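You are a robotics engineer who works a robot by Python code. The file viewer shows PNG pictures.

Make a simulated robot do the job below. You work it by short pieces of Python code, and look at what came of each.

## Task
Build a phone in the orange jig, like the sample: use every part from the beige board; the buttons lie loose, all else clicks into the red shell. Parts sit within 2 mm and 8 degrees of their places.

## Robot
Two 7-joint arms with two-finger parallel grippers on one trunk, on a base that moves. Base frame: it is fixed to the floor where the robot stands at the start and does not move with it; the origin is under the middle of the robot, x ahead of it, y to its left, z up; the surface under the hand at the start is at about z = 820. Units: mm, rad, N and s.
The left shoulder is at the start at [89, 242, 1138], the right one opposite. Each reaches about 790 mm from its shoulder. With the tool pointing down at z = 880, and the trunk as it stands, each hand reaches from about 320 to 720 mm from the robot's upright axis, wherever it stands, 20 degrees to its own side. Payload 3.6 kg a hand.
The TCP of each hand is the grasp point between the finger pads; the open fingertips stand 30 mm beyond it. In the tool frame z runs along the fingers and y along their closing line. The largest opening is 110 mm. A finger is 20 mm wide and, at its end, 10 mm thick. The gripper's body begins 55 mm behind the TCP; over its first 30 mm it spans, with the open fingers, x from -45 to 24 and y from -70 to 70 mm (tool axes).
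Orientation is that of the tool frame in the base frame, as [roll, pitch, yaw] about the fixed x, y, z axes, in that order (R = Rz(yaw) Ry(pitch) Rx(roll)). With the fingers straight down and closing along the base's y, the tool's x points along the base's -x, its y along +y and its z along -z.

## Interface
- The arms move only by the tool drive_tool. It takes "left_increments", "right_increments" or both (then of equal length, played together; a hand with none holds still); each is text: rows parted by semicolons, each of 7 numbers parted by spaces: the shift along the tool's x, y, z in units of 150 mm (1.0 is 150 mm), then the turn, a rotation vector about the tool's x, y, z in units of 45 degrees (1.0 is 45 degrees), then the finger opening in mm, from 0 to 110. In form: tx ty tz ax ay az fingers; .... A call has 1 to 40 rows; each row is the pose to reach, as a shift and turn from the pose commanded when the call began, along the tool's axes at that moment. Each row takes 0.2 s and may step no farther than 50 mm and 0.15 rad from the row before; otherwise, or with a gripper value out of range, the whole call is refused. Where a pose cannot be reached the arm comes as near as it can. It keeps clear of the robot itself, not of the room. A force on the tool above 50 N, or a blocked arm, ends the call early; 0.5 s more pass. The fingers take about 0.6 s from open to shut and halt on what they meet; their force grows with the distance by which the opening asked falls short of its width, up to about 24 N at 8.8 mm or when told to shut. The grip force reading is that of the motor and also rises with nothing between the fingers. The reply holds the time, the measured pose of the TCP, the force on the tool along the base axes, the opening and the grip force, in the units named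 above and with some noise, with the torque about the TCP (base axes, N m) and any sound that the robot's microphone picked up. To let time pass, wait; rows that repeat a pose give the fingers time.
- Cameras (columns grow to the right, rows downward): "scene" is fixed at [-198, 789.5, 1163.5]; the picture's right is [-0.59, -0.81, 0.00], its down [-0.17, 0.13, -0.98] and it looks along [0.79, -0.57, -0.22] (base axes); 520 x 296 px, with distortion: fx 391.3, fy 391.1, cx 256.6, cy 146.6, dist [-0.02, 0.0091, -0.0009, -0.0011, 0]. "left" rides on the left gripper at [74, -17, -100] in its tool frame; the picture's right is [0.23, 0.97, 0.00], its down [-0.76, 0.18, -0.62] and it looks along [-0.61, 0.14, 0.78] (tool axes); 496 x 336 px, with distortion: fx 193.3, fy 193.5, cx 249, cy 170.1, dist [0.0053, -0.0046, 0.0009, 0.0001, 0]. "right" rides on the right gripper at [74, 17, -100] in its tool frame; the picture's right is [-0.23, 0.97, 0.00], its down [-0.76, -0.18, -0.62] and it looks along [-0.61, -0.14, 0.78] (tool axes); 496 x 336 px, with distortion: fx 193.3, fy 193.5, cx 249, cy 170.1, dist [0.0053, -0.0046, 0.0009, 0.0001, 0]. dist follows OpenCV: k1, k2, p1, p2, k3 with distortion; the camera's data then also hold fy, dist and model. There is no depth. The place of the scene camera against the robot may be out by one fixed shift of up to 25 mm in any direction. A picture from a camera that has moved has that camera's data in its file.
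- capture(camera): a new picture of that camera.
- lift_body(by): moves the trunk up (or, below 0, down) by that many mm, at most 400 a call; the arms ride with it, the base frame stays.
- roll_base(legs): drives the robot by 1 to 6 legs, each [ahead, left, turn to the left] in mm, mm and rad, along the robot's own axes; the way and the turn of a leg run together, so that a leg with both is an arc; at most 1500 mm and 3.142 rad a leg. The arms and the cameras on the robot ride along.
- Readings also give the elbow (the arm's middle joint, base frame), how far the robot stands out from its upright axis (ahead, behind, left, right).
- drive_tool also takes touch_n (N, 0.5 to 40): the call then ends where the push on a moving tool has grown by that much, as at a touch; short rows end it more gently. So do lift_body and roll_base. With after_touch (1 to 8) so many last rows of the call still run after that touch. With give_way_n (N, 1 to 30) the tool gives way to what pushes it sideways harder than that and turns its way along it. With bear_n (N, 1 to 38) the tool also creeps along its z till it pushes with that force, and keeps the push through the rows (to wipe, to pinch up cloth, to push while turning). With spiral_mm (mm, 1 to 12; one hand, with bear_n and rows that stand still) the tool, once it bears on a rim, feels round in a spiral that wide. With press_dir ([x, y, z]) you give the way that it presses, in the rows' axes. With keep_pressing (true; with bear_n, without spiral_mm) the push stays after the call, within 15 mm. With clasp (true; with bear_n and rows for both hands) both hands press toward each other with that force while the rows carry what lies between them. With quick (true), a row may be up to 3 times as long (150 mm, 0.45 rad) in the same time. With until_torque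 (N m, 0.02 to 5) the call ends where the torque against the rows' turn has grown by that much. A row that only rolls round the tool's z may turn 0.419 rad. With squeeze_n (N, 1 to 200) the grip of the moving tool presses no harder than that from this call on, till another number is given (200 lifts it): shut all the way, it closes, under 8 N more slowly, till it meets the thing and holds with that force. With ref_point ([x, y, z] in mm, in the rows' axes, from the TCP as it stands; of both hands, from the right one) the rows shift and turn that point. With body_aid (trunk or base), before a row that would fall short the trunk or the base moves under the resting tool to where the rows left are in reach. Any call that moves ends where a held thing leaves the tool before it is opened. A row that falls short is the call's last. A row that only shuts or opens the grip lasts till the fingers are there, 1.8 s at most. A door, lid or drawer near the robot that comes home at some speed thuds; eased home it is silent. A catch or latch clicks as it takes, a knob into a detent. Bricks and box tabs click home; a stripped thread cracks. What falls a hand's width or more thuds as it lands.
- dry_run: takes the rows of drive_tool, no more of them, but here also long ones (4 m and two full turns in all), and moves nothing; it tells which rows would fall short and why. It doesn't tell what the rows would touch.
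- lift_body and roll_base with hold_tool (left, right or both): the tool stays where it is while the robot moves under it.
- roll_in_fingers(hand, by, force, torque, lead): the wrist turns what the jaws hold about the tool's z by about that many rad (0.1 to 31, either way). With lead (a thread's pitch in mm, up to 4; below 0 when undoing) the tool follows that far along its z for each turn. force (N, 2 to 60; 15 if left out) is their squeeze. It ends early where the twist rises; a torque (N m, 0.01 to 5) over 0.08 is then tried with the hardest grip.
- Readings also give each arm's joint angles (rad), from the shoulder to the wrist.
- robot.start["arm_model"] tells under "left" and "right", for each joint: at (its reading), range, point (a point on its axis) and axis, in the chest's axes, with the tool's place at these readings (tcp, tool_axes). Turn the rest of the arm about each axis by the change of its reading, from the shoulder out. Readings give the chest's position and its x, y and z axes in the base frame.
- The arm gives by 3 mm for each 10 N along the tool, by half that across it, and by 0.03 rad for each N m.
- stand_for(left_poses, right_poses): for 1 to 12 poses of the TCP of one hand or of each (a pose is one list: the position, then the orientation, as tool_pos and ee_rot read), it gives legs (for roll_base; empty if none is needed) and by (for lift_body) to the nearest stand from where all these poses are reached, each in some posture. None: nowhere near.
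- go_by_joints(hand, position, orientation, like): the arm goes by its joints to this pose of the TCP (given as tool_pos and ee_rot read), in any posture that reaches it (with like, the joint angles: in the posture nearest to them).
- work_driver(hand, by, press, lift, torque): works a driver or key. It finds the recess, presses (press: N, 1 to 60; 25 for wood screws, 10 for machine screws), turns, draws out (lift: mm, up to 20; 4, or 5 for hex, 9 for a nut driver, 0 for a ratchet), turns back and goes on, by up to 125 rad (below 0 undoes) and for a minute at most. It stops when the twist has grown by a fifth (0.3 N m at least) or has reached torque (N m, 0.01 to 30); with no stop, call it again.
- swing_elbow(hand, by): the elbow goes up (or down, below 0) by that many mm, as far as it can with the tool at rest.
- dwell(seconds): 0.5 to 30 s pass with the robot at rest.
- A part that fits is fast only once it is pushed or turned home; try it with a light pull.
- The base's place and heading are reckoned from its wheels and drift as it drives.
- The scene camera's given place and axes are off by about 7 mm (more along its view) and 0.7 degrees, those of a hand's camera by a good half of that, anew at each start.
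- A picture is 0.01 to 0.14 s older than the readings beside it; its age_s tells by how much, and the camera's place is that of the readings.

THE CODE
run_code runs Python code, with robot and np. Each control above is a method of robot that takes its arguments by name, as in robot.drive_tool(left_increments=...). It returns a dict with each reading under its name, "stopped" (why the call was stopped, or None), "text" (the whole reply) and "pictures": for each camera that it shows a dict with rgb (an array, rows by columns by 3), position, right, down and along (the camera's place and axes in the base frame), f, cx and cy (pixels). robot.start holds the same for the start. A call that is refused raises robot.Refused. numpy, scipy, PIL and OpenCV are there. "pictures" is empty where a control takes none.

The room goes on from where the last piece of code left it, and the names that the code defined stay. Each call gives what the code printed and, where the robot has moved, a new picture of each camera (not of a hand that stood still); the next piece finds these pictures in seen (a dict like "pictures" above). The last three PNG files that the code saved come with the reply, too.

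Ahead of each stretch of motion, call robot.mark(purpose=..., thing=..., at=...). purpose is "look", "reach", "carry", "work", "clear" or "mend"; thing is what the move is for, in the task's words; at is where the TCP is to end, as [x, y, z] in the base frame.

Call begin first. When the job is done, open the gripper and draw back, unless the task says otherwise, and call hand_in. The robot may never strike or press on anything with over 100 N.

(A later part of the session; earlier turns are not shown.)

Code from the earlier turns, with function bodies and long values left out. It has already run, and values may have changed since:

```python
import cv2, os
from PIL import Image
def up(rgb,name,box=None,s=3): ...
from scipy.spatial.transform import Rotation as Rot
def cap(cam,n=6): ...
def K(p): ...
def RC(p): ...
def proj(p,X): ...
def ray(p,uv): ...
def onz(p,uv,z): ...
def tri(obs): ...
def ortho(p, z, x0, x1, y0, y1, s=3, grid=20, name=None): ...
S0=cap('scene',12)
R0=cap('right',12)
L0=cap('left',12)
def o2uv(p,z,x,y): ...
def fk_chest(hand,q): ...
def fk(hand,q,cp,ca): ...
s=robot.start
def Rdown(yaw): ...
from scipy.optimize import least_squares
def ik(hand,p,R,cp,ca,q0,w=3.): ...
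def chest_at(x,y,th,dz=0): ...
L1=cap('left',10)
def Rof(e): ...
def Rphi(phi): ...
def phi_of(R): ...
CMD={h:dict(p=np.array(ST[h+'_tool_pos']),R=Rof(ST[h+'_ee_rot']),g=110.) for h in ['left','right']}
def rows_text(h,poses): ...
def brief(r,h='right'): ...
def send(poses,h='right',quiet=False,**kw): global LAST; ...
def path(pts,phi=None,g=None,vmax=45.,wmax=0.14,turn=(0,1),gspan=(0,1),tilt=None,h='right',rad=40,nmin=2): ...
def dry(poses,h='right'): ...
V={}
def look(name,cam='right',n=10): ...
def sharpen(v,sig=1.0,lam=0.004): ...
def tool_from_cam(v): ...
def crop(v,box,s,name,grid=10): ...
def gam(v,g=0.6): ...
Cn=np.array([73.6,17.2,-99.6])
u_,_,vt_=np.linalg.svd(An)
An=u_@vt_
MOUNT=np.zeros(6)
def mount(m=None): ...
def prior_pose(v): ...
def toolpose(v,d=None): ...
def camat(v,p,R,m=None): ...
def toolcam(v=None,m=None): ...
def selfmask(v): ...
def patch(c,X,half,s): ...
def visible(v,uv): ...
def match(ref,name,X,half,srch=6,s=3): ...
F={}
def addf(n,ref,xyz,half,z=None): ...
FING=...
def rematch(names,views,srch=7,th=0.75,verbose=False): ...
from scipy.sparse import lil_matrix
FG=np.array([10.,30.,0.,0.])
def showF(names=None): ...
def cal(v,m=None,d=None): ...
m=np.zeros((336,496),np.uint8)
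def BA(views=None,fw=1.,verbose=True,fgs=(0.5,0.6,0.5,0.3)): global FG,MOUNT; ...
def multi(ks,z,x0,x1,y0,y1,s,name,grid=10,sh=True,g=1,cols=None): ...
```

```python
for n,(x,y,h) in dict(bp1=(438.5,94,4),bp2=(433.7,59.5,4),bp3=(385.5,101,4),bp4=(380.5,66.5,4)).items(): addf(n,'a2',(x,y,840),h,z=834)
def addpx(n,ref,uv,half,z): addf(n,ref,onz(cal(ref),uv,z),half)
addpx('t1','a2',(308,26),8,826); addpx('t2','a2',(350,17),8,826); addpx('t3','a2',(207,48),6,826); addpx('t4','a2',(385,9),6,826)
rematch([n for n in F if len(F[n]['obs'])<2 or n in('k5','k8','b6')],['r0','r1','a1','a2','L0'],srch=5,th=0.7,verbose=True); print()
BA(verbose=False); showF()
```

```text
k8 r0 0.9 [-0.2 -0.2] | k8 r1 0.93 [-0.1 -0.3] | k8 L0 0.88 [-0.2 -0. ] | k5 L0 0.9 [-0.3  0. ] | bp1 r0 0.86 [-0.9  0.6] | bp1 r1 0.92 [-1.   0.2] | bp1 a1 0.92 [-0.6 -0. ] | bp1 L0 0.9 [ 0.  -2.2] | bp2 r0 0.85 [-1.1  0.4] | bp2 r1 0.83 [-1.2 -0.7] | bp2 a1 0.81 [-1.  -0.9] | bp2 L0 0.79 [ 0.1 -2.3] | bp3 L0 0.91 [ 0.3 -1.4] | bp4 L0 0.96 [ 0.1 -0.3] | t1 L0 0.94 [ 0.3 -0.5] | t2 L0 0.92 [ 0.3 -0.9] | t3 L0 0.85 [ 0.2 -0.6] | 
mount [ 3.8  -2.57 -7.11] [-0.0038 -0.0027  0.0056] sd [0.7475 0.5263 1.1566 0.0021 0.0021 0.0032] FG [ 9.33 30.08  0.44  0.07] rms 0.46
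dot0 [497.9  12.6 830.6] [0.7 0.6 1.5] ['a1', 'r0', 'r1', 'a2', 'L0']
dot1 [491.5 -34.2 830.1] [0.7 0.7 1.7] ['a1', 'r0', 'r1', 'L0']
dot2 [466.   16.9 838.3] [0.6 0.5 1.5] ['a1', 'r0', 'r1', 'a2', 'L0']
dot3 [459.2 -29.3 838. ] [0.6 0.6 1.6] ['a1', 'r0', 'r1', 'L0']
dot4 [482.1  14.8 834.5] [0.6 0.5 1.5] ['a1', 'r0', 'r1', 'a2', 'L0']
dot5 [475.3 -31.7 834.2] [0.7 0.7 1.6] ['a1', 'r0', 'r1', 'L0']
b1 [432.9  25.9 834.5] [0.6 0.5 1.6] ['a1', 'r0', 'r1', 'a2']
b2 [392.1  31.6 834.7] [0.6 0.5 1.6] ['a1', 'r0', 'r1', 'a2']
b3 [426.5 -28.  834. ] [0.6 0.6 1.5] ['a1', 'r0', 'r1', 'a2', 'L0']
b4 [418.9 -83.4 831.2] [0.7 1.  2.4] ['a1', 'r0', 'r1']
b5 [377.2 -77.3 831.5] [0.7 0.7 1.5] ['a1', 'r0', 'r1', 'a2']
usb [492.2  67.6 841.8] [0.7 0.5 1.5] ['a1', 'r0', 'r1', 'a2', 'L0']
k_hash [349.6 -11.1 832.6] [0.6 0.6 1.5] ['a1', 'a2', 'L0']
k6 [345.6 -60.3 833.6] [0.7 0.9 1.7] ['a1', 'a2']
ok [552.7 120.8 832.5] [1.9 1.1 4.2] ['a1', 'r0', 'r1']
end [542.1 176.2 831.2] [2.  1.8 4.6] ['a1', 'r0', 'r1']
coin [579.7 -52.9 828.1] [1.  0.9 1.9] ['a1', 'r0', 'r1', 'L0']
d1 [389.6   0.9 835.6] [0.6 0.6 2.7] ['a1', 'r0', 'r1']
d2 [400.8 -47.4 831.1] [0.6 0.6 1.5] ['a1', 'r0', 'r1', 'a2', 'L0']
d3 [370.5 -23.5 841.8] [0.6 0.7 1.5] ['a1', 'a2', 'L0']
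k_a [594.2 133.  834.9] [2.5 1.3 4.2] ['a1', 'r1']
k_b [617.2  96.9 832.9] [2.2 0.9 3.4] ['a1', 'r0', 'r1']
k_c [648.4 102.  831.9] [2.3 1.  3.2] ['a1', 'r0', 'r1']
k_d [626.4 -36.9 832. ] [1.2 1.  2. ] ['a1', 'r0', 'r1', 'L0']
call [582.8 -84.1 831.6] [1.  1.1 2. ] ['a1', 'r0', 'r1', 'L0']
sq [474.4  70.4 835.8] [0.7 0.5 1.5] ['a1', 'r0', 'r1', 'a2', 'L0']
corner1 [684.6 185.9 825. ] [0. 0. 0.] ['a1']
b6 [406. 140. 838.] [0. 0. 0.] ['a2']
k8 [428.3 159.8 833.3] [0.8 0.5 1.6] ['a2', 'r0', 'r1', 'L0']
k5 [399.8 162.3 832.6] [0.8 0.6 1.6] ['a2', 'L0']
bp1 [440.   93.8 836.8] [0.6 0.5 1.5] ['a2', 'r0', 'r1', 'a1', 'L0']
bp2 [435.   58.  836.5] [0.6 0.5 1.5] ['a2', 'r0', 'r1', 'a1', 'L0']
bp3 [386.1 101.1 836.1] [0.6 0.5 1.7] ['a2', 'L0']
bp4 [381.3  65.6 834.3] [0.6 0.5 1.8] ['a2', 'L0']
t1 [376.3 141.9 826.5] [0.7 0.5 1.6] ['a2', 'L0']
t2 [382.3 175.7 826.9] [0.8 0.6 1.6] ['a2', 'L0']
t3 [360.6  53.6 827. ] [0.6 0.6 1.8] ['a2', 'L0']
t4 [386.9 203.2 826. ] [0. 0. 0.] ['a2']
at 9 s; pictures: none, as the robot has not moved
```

```python
from scipy.ndimage import map_coordinates, gaussian_filter1d
from scipy.spatial import ConvexHull
def rrect(L,W,r,step=3.):
    """outline points and outward normals, length along x"""
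    P=[];N=[]
    nl=max(2,int((L0_(L)-2*3)/step)) if False else None
    return P,N
def rr(L,W,r,nl,nw,nc=3,inset=0.):
    P=[];N=[]
    for sy in (1,-1):
        for t in (np.arange(nl)+.5)/nl*2-1: P.append([t*(L/2-r-inset),sy*W/2]); N.append([0,sy])
    for sx in (1,-1):
        for t in (np.arange(nw)+.5)/nw*2-1: P.append([sx*L/2,t*(W/2-r-inset)]); N.append([sx,0])
    for sx in (1,-1):
        for sy in (1,-1):
            for a in (np.arange(nc)+.5)/max(nc,1)*np.pi/2:
                n=np.array([sx*np.cos(a),sy*np.sin(a)]); P.append(np.array([sx*(L/2-r),sy*(W/2-r)])+r*n); N.append(n)
    return np.array(P,float),np.array(N,float)
def poseR(x): return Rot.from_euler('ZYX',[x[3],x[4],x[5]]).as_matrix()   # x: pos, yaw, pitch, roll
def chan(v,kind):
    im=v['rgb'].astype(np.float32); R_,G_,B_=im[...,0],im[...,1],im[...,2]
    return {'g':lambda:G_,'lum':lambda:im@np.float32([.3,.59,.11]),'red':lambda:R_-G_,'green':lambda:G_-R_,'blue':lambda:B_-R_,'b':lambda:B_,'r':lambda:R_}[kind]()
def edgefit(model,x0,sig,views,srch=(4,2.5,1.5),mingrad=3,draw=None,s=6,verbose=True,cams=None):
    """model(x,cam)-> list of (P world, N world, channel, sign); sign=+1: channel rises along N; 'v': valley"""
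    x=np.array(x0,float); x0=x.copy(); sig=np.array(sig,float)
    cams=cams or {k:cal(k) for k in views}; chs={}
    for sr in srch:
        obs=[]
        for k in views:
            c=cams[k]; mk=selfmask(V[k])
            for gi,(P,N,kind,sgn) in enumerate(model(x,c)):
                if len(P)==0: continue
                if (k,kind) not in chs: chs[k,kind]=cv2.GaussianBlur(chan(c,kind),(0,0),0.5)
                uv=proj(c,P); n=proj(c,P+0.3*N[:,0])-uv; t=proj(c,P+0.3*N[:,1])-uv
                t/=np.linalg.norm(t,axis=1,keepdims=True)+1e-9; nn=np.c_[-t[:,1],t[:,0]]; nn*=np.sign((nn*n).sum(1))[:,None]
                o=np.arange(-sr-1,sr+1.01,0.1); Q=uv[:,None]+o[None,:,None]*nn[:,None]
                H_,W_=c['rgb'].shape[:2]
                ok=(Q[...,0].min(1)>1)&(Q[...,1].min(1)>1)&(Q[...,0].max(1)<W_-2)&(Q[...,1].max(1)<H_-2)
                pr=sum(map_coordinates(chs[k,kind],[Q[...,1]+dd*t[:,1:2],Q[...,0]+dd*t[:,0:1]],order=3,mode='nearest') for dd in(-.7,0,.7))/3
                if sgn in('v','p'): gr=gaussian_filter1d(pr,4,axis=1,order=2)*100*(1 if sgn=='v' else -1)
                else: gr=np.gradient(pr,0.1,axis=1); gr=np.abs(gr) if sgn==0 else gr*sgn
                j=gr[:,10:-10].argmax(1)+10
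                for i in np.where(ok)[0]:
                    if mk[Q[i,:,1].astype(int),Q[i,:,0].astype(int)].max()>0 or j[i] in(10,len(o)-11) or gr[i,j[i]]<mingrad: continue
                    obs.append((k,gi,i,Q[i,j[i]],nn[i]))
        grp={}
        for k,gi,i,q,n in obs: grp.setdefault((k,gi),[]).append((i,q,n))
        grp={a:[np.array(z) for z in zip(*b)] for a,b in grp.items()}
        def res(x):
            out=[]; M={k:model(x,cams[k]) for k in views}
            for (k,gi),(i,q,n) in grp.items(): out.append(((proj(cams[k],M[k][gi][0][i])-q)*n).sum(1)/0.3)
            e=np.concatenate(out); e=np.sign(e)*np.sqrt(1.5**2*np.log1p((e/1.5)**2))
            return np.r_[e,(x-x0)/sig]
        r_=least_squares(res,x,x_scale=sig,diff_step=None); x=r_.x
    sd=np.sqrt(np.diag(np.linalg.inv(r_.jac.T@r_.jac)))
    if verbose: print('x',x.round(3).tolist(),'\n   sd',sd.round(3).tolist(),'n',len(obs),'rms',np.sqrt(np.mean(r_.fun**2)).round(2))
    if draw:
        ims=[]
        for k in views:
            c=cams[k]; uv=np.vstack([proj(c,m_[0]) for m_ in model(x,c) if len(m_[0])]); lo=np.clip(uv.min(0)-8,0,None); hi=np.minimum(uv.max(0)+8,c['rgb'].shape[1::-1])
            sc=min(900/(hi-lo)[1],1500/min(len(views),4)/(hi-lo)[0],16)
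            im=crop(gam(sharpen(c,0.8,0.015),0.75),(*lo,*hi),sc,None,grid=0)
            for p in uv: cv2.circle(im,tuple(((p-lo)*sc*16).astype(int)),20,(0,255,255),-1,cv2.LINE_AA,4)
            ims.append(im)
        Hh=max(i.shape[0] for i in ims); Image.fromarray(np.hstack([np.pad(i,((0,Hh-i.shape[0]),(0,4),(0,0))) for i in ims])).save(draw)
    return x
def W3(x,P2,N2,z):
    R=poseR(x); z=np.broadcast_to(z,(len(P2),))
    P=np.c_[P2,z]@R.T+x[:3]; N=np.c_[N2,0*z]@R.T; T=np.c_[-N2[:,1],N2[:,0],0*z]@R.T
    return P,np.stack([N,T],1)
def sil(x,c,P2,N2,ztop,zbot):
    P,N=W3(x,P2,N2,ztop); facing=((c['position']-P)*N[:,0]).sum(1)>0
    return W3(x,P2,N2,np.where(facing,zbot,ztop))
def m_shell(x,c):
    P2,N2=rr(x[6],x[7],x[9],24,10); k=~((P2[:,0]>0)&(np.abs(P2[:,1])<9))
    return [(*sil(x,c,P2[k],N2[k],0,-x[8]),'g',+1)]
xs=edgefit(m_shell,[433,76.5,842,-0.12,0,0,128,56,9.5,7],[5,5,5,.1,.1,.1,5,3,2,3],['a2','a1','L0','r1'],draw='a.png')
def m_shell2(x,c):
    P2,N2=rr(x[6],x[7],x[9],24,10); k=~((P2[:,0]>0)&(np.abs(P2[:,1])<9))
    return [(*sil(x,c,P2[k],N2[k],0,-x[8]),'red',-1)]
xs2=edgefit(m_shell2,xs,[5,5,5,.1,.1,.1,5,3,2,3],['a2','a1','L0','r1'],draw='b.png')
```

```text
x [432.016, 77.233, 842.003, -0.135, 0.009, -0.007, 127.873, 54.988, 10.903, 7.456] 
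   sd [0.085, 0.06, 0.272, 0.001, 0.004, 0.008, 0.191, 0.132, 0.48, 0.344] n 209 rms 0.78
x [432.42, 76.8, 841.865, -0.136, 0.001, 0.022, 129.259, 58.523, 5.136, 8.8] 
   sd [0.077, 0.046, 0.256, 0.001, 0.003, 0.008, 0.183, 0.092, 0.506, 0.281] n 246 rms 0.6
at 9 s; pictures: a.png, b.png
```

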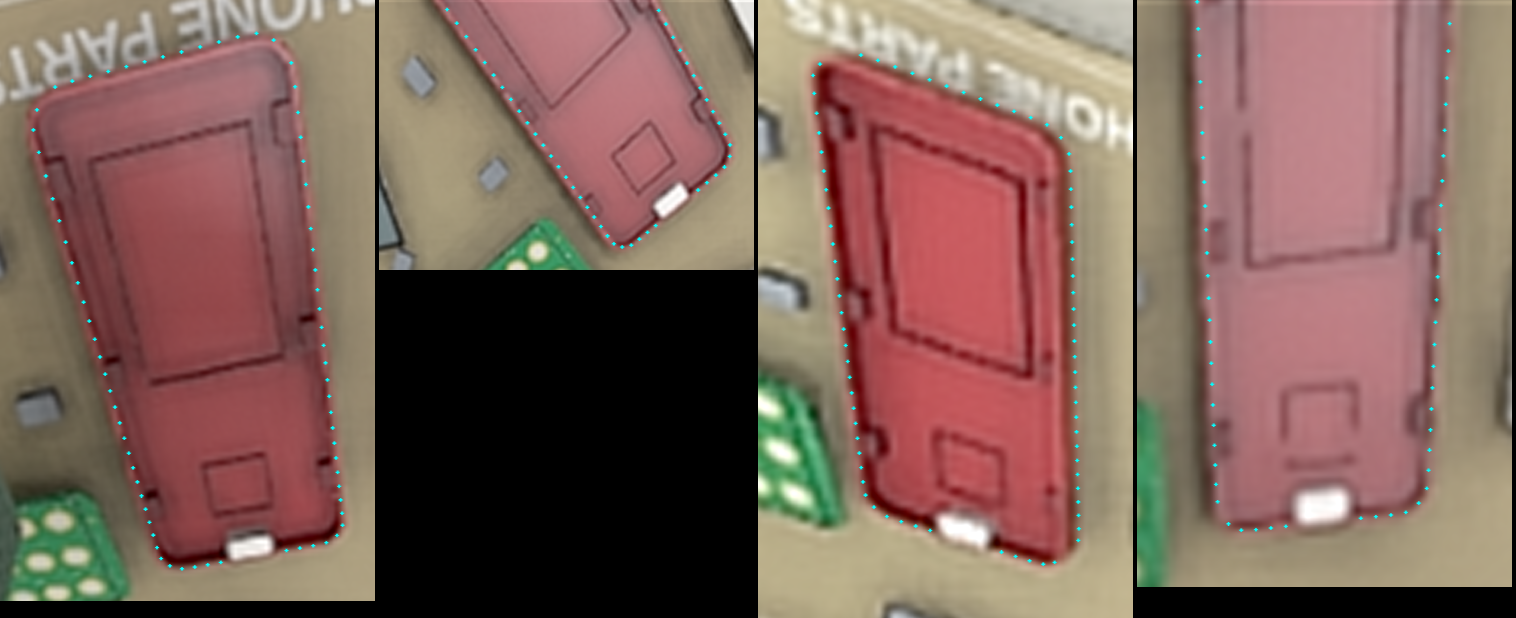

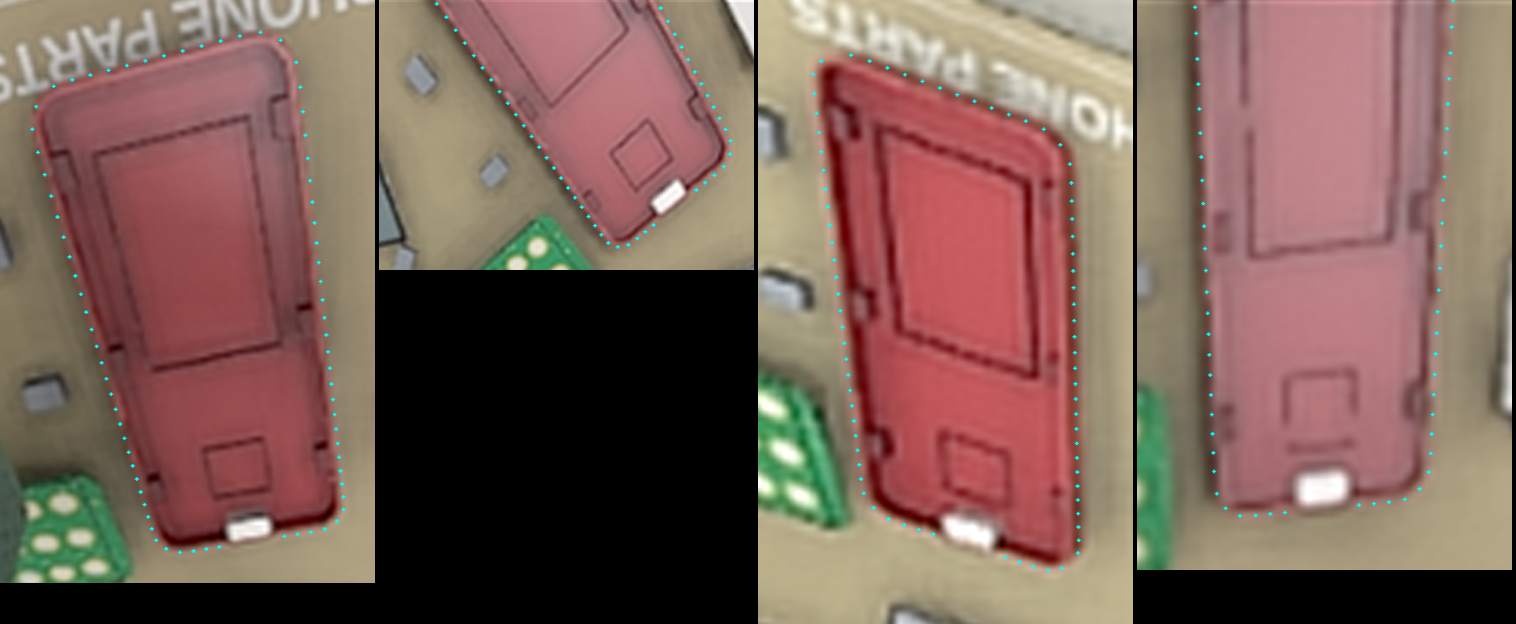

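```python
print(toolpose(V['a2'])[0],toolpose(V['a1'])[0])
robot.mark(purpose="reach",thing="red shell",at=[432,77,865])
ps=path([(431.3,76.7,895),(431.3,76.7,865)],phi=-0.1345,g=68,vmax=22,turn=(0,.5),gspan=(0,.5))
r=send(ps)
v=look('a3',n=20)
print(toolpose(v)[0]); up(sharpen(v,0.8,0.01)['rgb'],'a.png',(120,0,400,210),5)
```

```text
[426.76579039  72.97550381 925.45740796] [ 469.89026267    8.71237344 1001.02878172]
t=10.5 pos [432.2, 78.7, 865.3] phi -7.7 zaxis [-0.0001 -0.0006] F [0.5, -0.5, 0.2] M [0.01, -0.04, -0.02] open 68.2 grip 0.1 q [1.87, 0.91, -2.0, 2.18, -2.15, 1.48, -2.06] stopped None
    ["right joints allow a turn about the tool's z of: [5.585, -1.047]"]
[432.64785711  77.88412904 865.59064744]
at 10 s; pictures: scene, right, a.png
```

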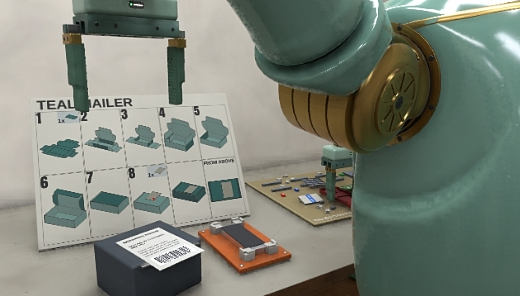

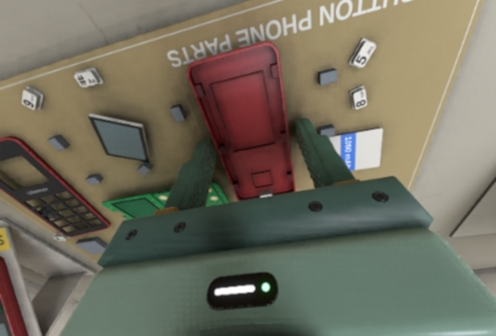

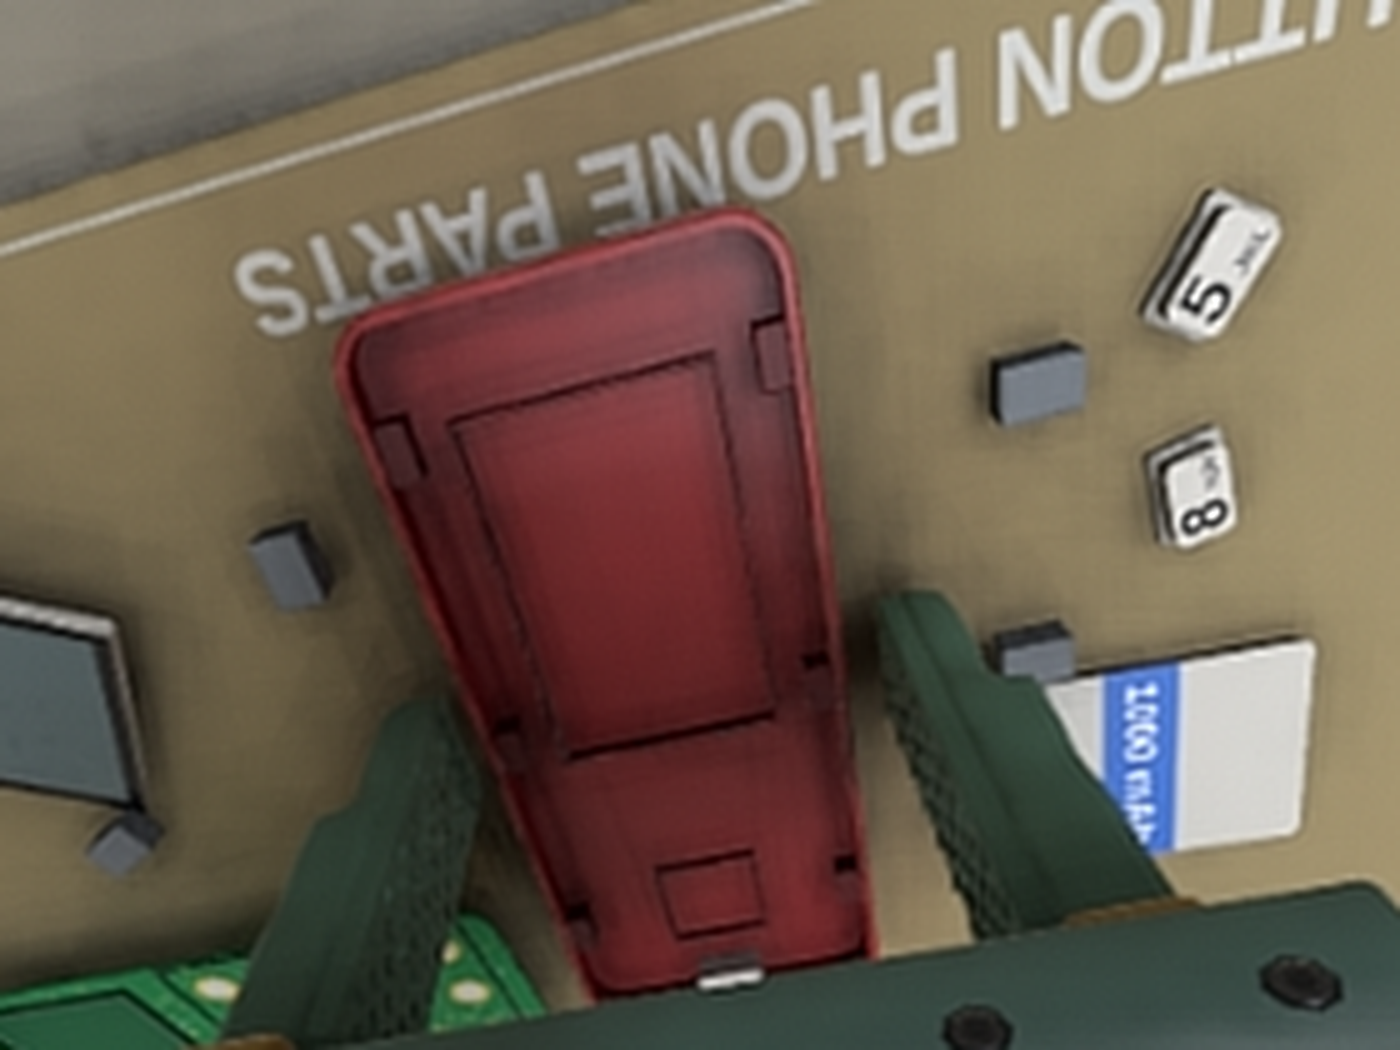

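```python
addpx('t5','a3',(175,55),5,826); addpx('t6','a3',(285,27),6,826); addpx('t7','a3',(330,14),6,826)
rematch([n for n in F if F[n]['ref']!='a3'],['a3'],srch=3,th=0.8); rematch(['t5','t6','t7'],['a2','L0'],srch=3,th=0.8)
BA()
xs2=edgefit(m_shell2,xs2,[5,5,5,.1,.1,.1,5,3,2,3],['a3','a2','a1'])
xs=edgefit(m_shell,xs2,[5,5,5,.1,.1,.1,5,3,2,3],['a3','a2','a1'],draw='a.png')
def hold(g,n=1,h='right',**kw):
    c=CMD[h]; return send([(c['p'],c['R'],g)]*n,h,**kw)
robot.mark(purpose="reach",thing="red shell",at=[432,77,865])
r=hold(0,squeeze_n=16)
v=look('a4',n=10)
robot.mark(purpose="carry",thing="red shell",at=[400,330,935])
ps=path([(431.3,76.7,935),(400,330,935)],phi=-0.06,rad=50,turn=(.2,1))
print(dry(ps)); r=send(ps)
v=look('j1',n=30); up(sharpen(v,0.8,0.01)['rgb'],'b.png',(150,0,496,210),4.4)
```

```text
mount [ 4.32 -2.46 -7.29] [-0.0037 -0.0049  0.0061] sd [0.6864 0.4783 1.1393 0.0017 0.0017 0.0031] FG [ 9.36 30.08  0.55  0.09] rms 0.5
finger res [-0.1 -0.3 -0.1  0.2 -0.6 -0.1  0.4  0.3 -0.1  0.4  0.5 -0.2]
r1 26 [-0.04 -0.09  0.26] [-0.0001 -0.     -0.0005] rms px 0.13
a1 28 [0.17 0.15 0.32] [ 0.     -0.0002  0.0003] rms px 0.14
a2 26 [ 0.21 -0.09 -0.34] [-0.     -0.0001 -0.    ] rms px 0.12
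r0 25 [-0.5  -0.39 -1.01] [-0.      0.0002  0.0031] rms px 0.12
L0 27 [ 1.12 -2.73 -2.71] [0.0036 0.0027 0.0011] rms px 0.09
a3 18 [-0.34  0.03  0.12] [0.0001 0.0001 0.0001] rms px 0.17
x [432.751, 76.801, 841.552, -0.135, -0.005, 0.02, 129.423, 58.502, 4.467, 8.481] 
   sd [0.126, 0.047, 0.318, 0.001, 0.004, 0.009, 0.248, 0.107, 1.559, 0.254] n 176 rms 0.53
x [431.908, 77.135, 841.14, -0.131, -0.011, -0.007, 128.328, 55.062, 4.229, 7.458] 
   sd [0.127, 0.067, 0.397, 0.001, 0.005, 0.01, 0.245, 0.162, 1.647, 0.349] n 156 rms 0.97
t=11.2 pos [432.5, 78.8, 865.0] phi -7.7 zaxis [-0.0001 -0.0006] F [-0.2, 0.4, 1.0] M [0.03, 0.02, 0.01] open 57.5 grip 13.8 q [1.87, 0.91, -2.0, 2.17, -2.15, 1.48, -2.06] stopped None
    ["right joints allow a turn about the tool's z of: [5.585, -1.047]", 'right_mean force: [-0.21, -0.48, 1.1]']
every row is in reach
t=13.5 pos [401.2, 330.1, 935.4] phi -3.5 zaxis [0.005  0.0003] F [-0.2, -0.5, -0.3] M [-0.02, 0.02, -0.01] open 57.5 grip 14.2 q [1.9, 0.13, -1.76, 1.81, -1.97, 1.64, -1.8] stopped None
    ["right joints allow a turn about the tool's z of: [5.236, -1.222]"]
at 13 s; pictures: scene, right, a.png, b.png
```

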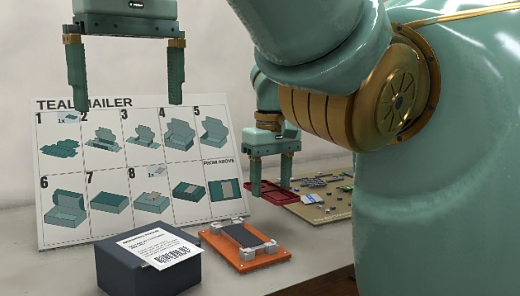

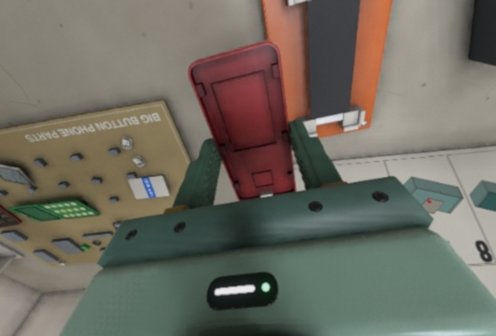

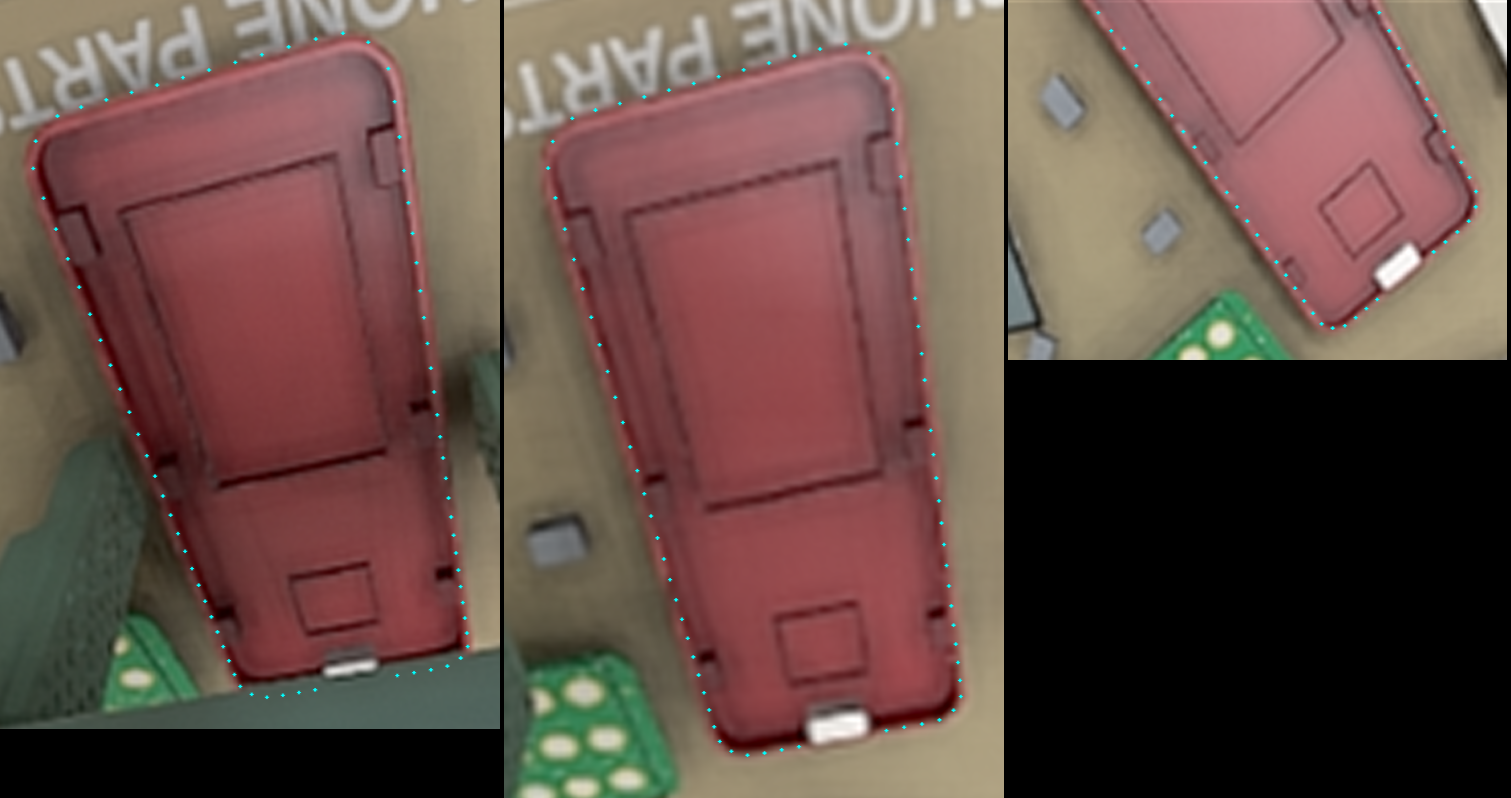

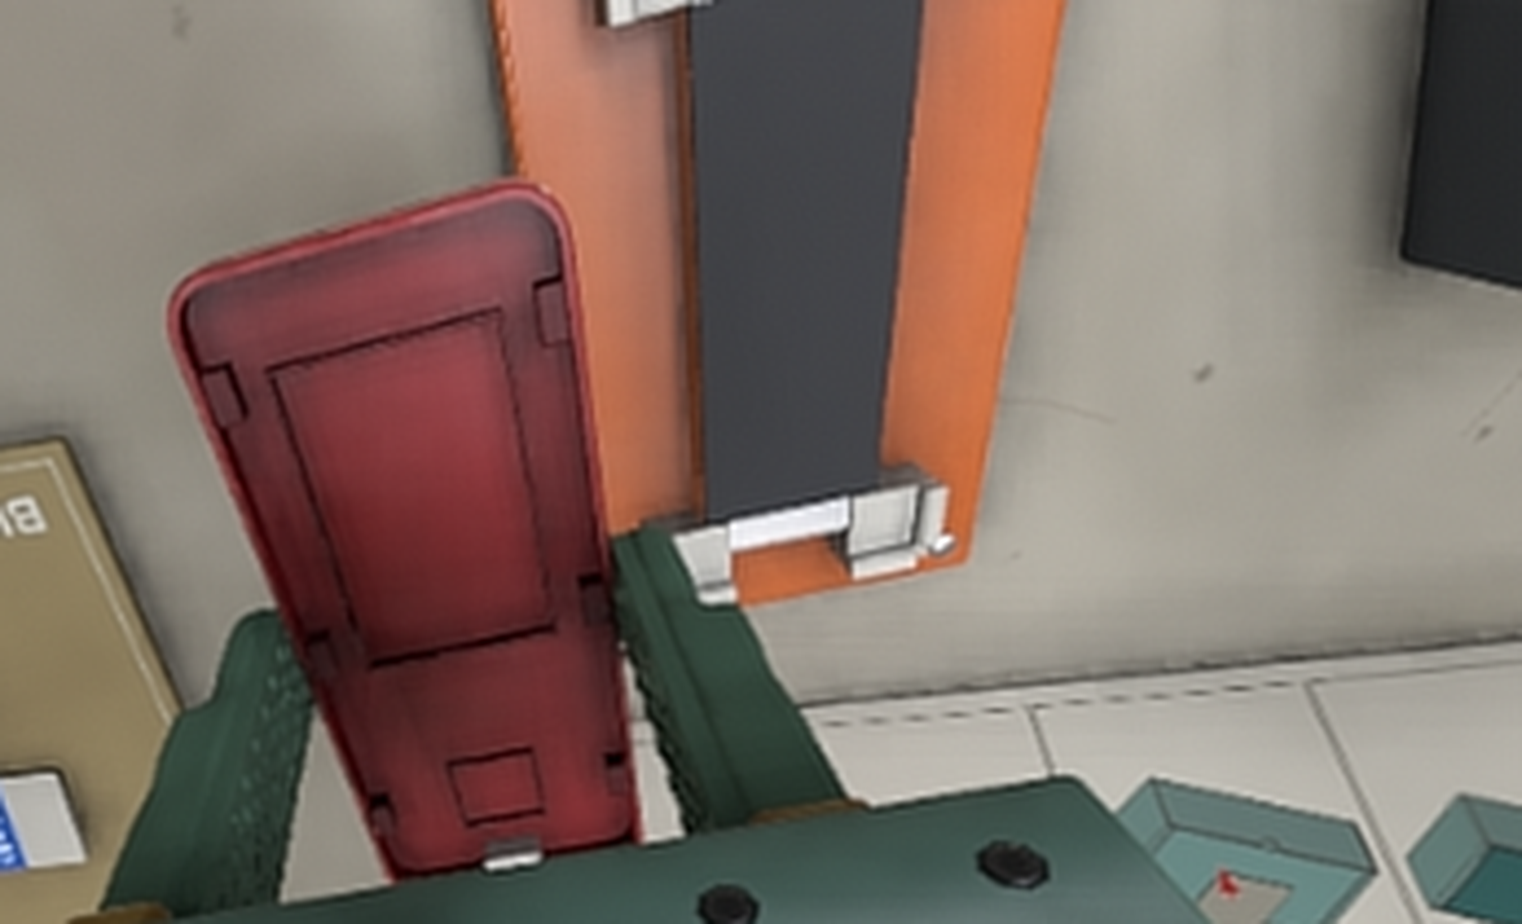

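```python
rematch(F,['j1'],srch=3,th=0.85,verbose=True); print()
L1['d']=L0['d'].copy()*0
multi(['j1','L0','L1'],845,285,475,350,480,3.9,'a.png',g=1.2)
ortho(gam(sharpen(cal('j1'),0.8,0.01),1.5),845,420,470,365,455,14,grid=5,name='b.png')
Lj=cap('left',20); Sj=cap('scene',20)
up(np.clip(Lj['rgb'],0,255),'c.png',(0,0,200,140),7)
```

```text
dot0 j1 0.95 [-1.9  1.6] | dot1 j1 0.96 [-2.   1.6] | dot2 j1 0.95 [-2.   1.2] | dot3 j1 0.97 [-1.7  1.7] | dot4 j1 0.96 [-1.9  1.6] | dot5 j1 0.98 [-1.9  2.2] | b3 j1 0.87 [-1.4  2. ] | k8 j1 0.88 [-2.   0.9] | k5 j1 0.91 [-1.6  0.4] | t1 j1 0.96 [-1.6  0.2] | t2 j1 0.97 [-1.6  0.4] | t6 j1 0.87 [-1.6  0.3] |
at 13 s; pictures: a.png, b.png, c.png
```

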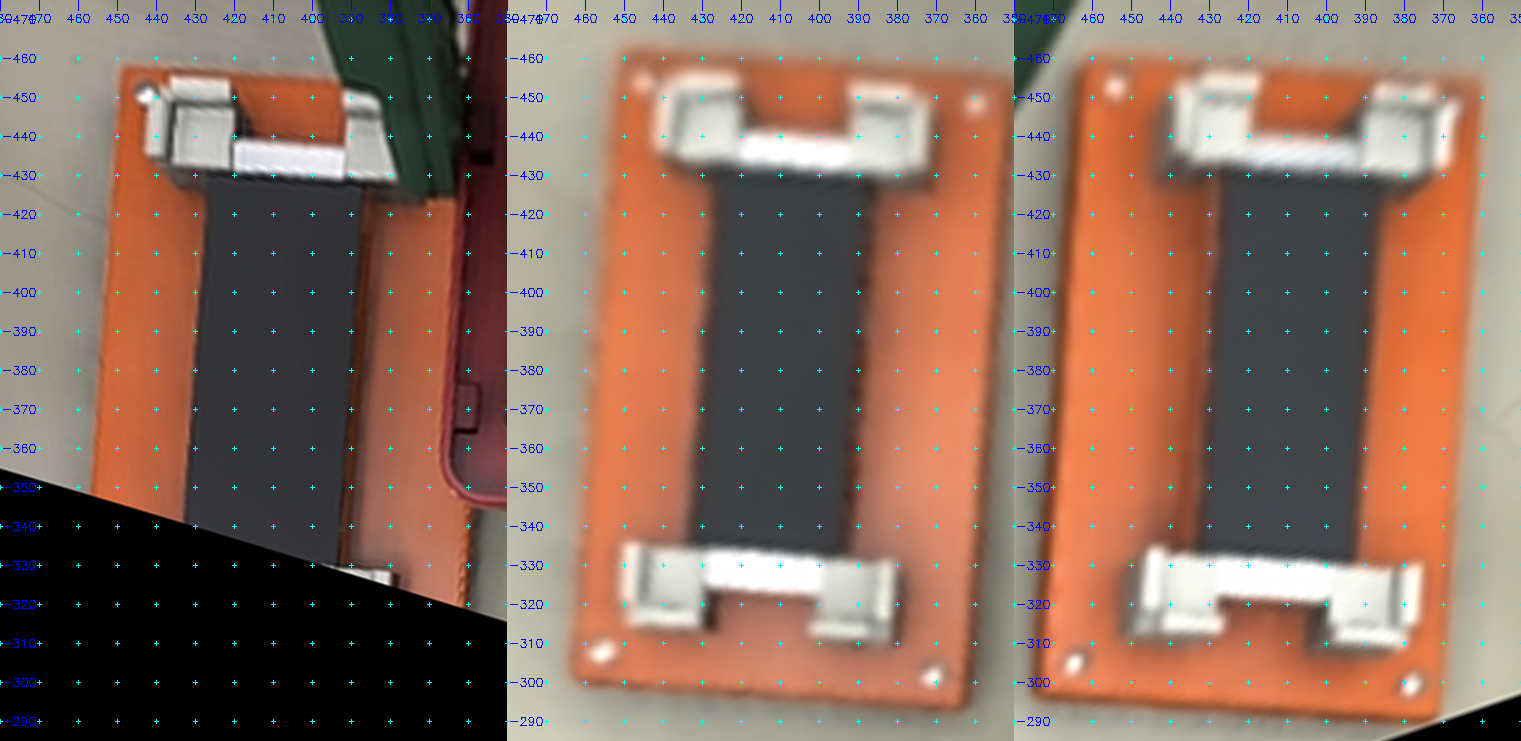

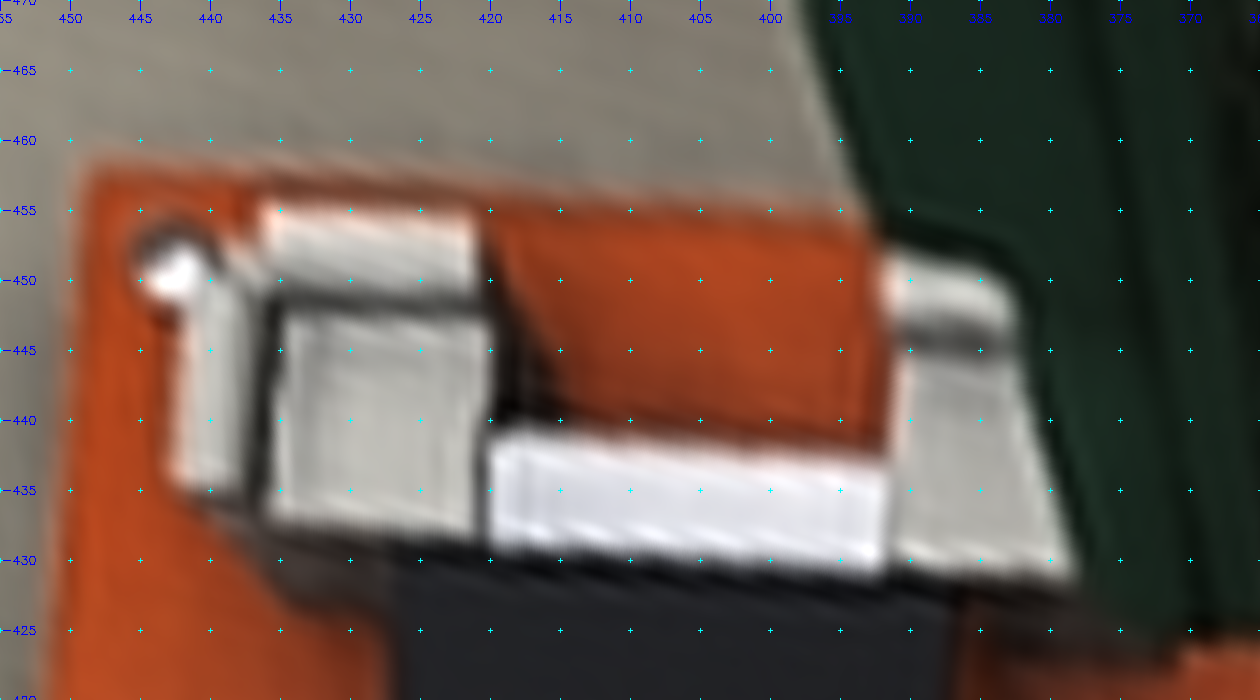

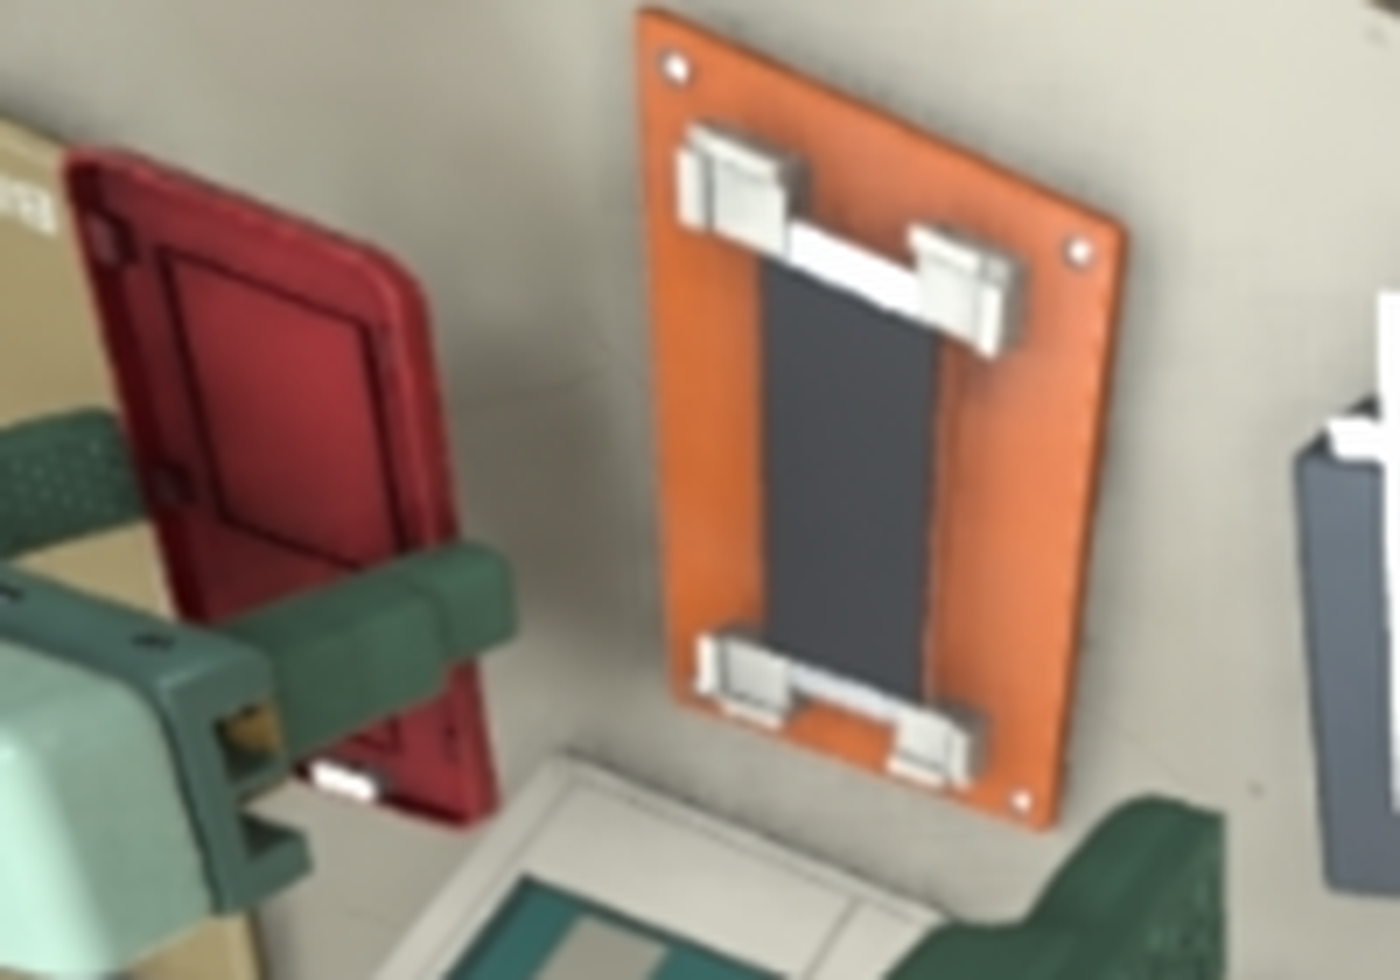

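```python
Lj['d']=np.zeros(6); Lj['p0']=Lj['R0']=None; Lj['mask']=L0['mask']; V['Lj']=Lj
def addm(n,z,picks,sig=0.35,half=5):
    obs={k:proj(cal(k),[x,y,z]) for k,(x,y) in picks.items()}
    k0=list(picks)[0]; F[n]=dict(X=np.array([*picks[k0],z],float),ref=k0,half=half,obs=obs,sig=sig)
for n,xy in dict(wf=(434.3,406),padFL=(431,424),padFR=(429,389)).items(): addf(n,'j1',(*xy,845),7)
for n,xy in dict(wn=(328,414),blkNL=(327,438),blkNR=(323,391)).items(): addf(n,'L0',(*xy,845),9)
for n,xy in dict(sc1=(307.5,455.5),sc2=(301.3,371),sc3=(454,445),sc4=(448,360)).items(): addf(n,'L0',(*xy,845),5,z=830)
rematch(['wf','padFL','padFR','wn','blkNL','blkNR','sc1','sc2','sc3','sc4'],['j1','L0','L1'],srch=5,th=0.8,verbose=True)
rematch(['end','ok','t2','k5','k8'],['L1'],srch=6,th=0.8,verbose=True)
BA(); showF(['wf','padFL','padFR','wn','blkNL','blkNR','sc1','sc2','sc3','sc4','t1','t2','b1'])
```

```text
wf L0 0.99 [2.  0.5] | wf L1 0.99 [1.7 3.2] | padFL L0 0.99 [1.7 0.4] | padFL L1 0.99 [ 1.3 -0.7] | padFR L0 0.99 [1.6 2.6] | wn L1 0.99 [-1.6  1.1] | blkNL L1 0.8 [-1.8 -3.1] | sc1 L1 0.85 [-2.1 -1.2] | sc2 L1 0.94 [-1.  -3.5] | sc3 j1 0.84 [-1.4 -0. ] | mount [ 4.81 -2.62 -7.67] [-0.0029 -0.0061  0.0021] sd [0.6411 0.3144 1.1137 0.0013 0.0016 0.0014] FG [ 9.39 30.05  0.69  0.11] rms 0.5
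finger res [-0.1  0.  -0.2  0.4 -0.6 -0.3  0.3  0.  -0.   0.6  0.4 -0.4]
r1 26 [-0.09  0.04  0.29] [ 0.0002  0.0001 -0.0004] rms px 0.13
a1 28 [0.27 0.21 0.3 ] [ 0.0001 -0.0003  0.0003] rms px 0.15
a2 26 [ 0.09 -0.16 -0.45] [-0. -0.  0.] rms px 0.12
r0 25 [-0.58 -0.16 -0.96] [-0.      0.0003  0.0031] rms px 0.12
L0 35 [-0.39 -3.35 -2.99] [0.0026 0.0022 0.0055] rms px 0.14
L1 6 [ 2.11 -1.47 -3.59] [ 0.0007  0.0011 -0.0051] rms px 0.03
a3 18 [-0.43 -0.07 -0.02] [0.0001 0.0001 0.0002] rms px 0.17
j1 16 [ 0.16 -0.01  0.24] [-0.0005 -0.0002  0.    ] rms px 0.05
wf [436.3 407.2 841.6] [2.9 1.5 5.3] ['j1', 'L0', 'L1']
padFL [430.  423.7 846.7] [2.7 1.8 5. ] ['j1', 'L0', 'L1']
padFR [430.8 390.  841.8] [4.5 1.8 8.5] ['j1', 'L0']
wn [326.8 413.9 842.1] [1.3 1.7 5.3] ['L0', 'L1']
blkNL [324.4 436.2 848.2] [1.3 2.  5.1] ['L0', 'L1']
blkNR [323. 391. 845.] [0. 0. 0.] ['L0']
sc1 [307.2 459.5 830.8] [1.1 2.3 5.4] ['L0', 'L1']
sc2 [301.1 371.7 832.8] [1.  1.1 5.5] ['L0', 'L1']
sc3 [457.4 448.3 834. ] [3.4 2.5 5.4] ['L0', 'j1']
sc4 [455.2 361.5 830. ] [0. 0. 0.] ['L0']
t1 [375.9 141.7 826.8] [0.6 0.4 1.2] ['a2', 'L0', 'j1']
t2 [381.8 175.6 827. ] [0.6 0.4 1.2] ['a2', 'L0', 'j1']
b1 [433.1  25.8 834.8] [0.6 0.4 1.5] ['a1', 'r0', 'r1', 'a2']
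at 13 s; pictures: none, as the robot has not moved
```

```python
def intool(v,x):
    p,R=toolpose(v); return R.T@(x[:3]-p), Rot.from_matrix((R@np.diag([-1,1,-1])).T@poseR(x)).as_euler('ZYX')
def predict(v,t,e):
    p,R=toolpose(v); return np.r_[p+R@t,Rot.from_matrix(R@np.diag([-1,1,-1])@Rot.from_euler('ZYX',e).as_matrix()).as_euler('ZYX')]
prior_pose(V['a4']); t,e=intool(V['a3'],xs2); print(t,e)
robot.mark(purpose="carry",thing="red shell",at=[381,409,903])
ps=path([(380,409,925),(380,409,903)],phi=-0.056,vmax=35,rad=25)
r=send(ps); v=look('j2',n=30)
print(toolpose(v)[0])
multi(['j2'],845,290,370,350,480,11,'a.png',g=1.2,grid=5)
```

```text
[-0.67257683 -0.91902329 24.01859678] [-0.00170633 -0.00580644  0.02038635]
t=15.5 pos [381.3, 408.7, 905.7] phi -3.1 zaxis [-0.004   0.0008] F [0.6, 0.4, 0.0] M [-0.02, 0.02, -0.01] open 57.5 grip 14.8 q [1.83, -0.14, -1.78, 1.55, -1.97, 1.61, -1.78] stopped None
    ["right joints allow a turn about the tool's z of: [5.236, -1.222]"]
[381.4333318  408.68344675 905.19366633]
at 16 s; pictures: scene, right, a.png
```

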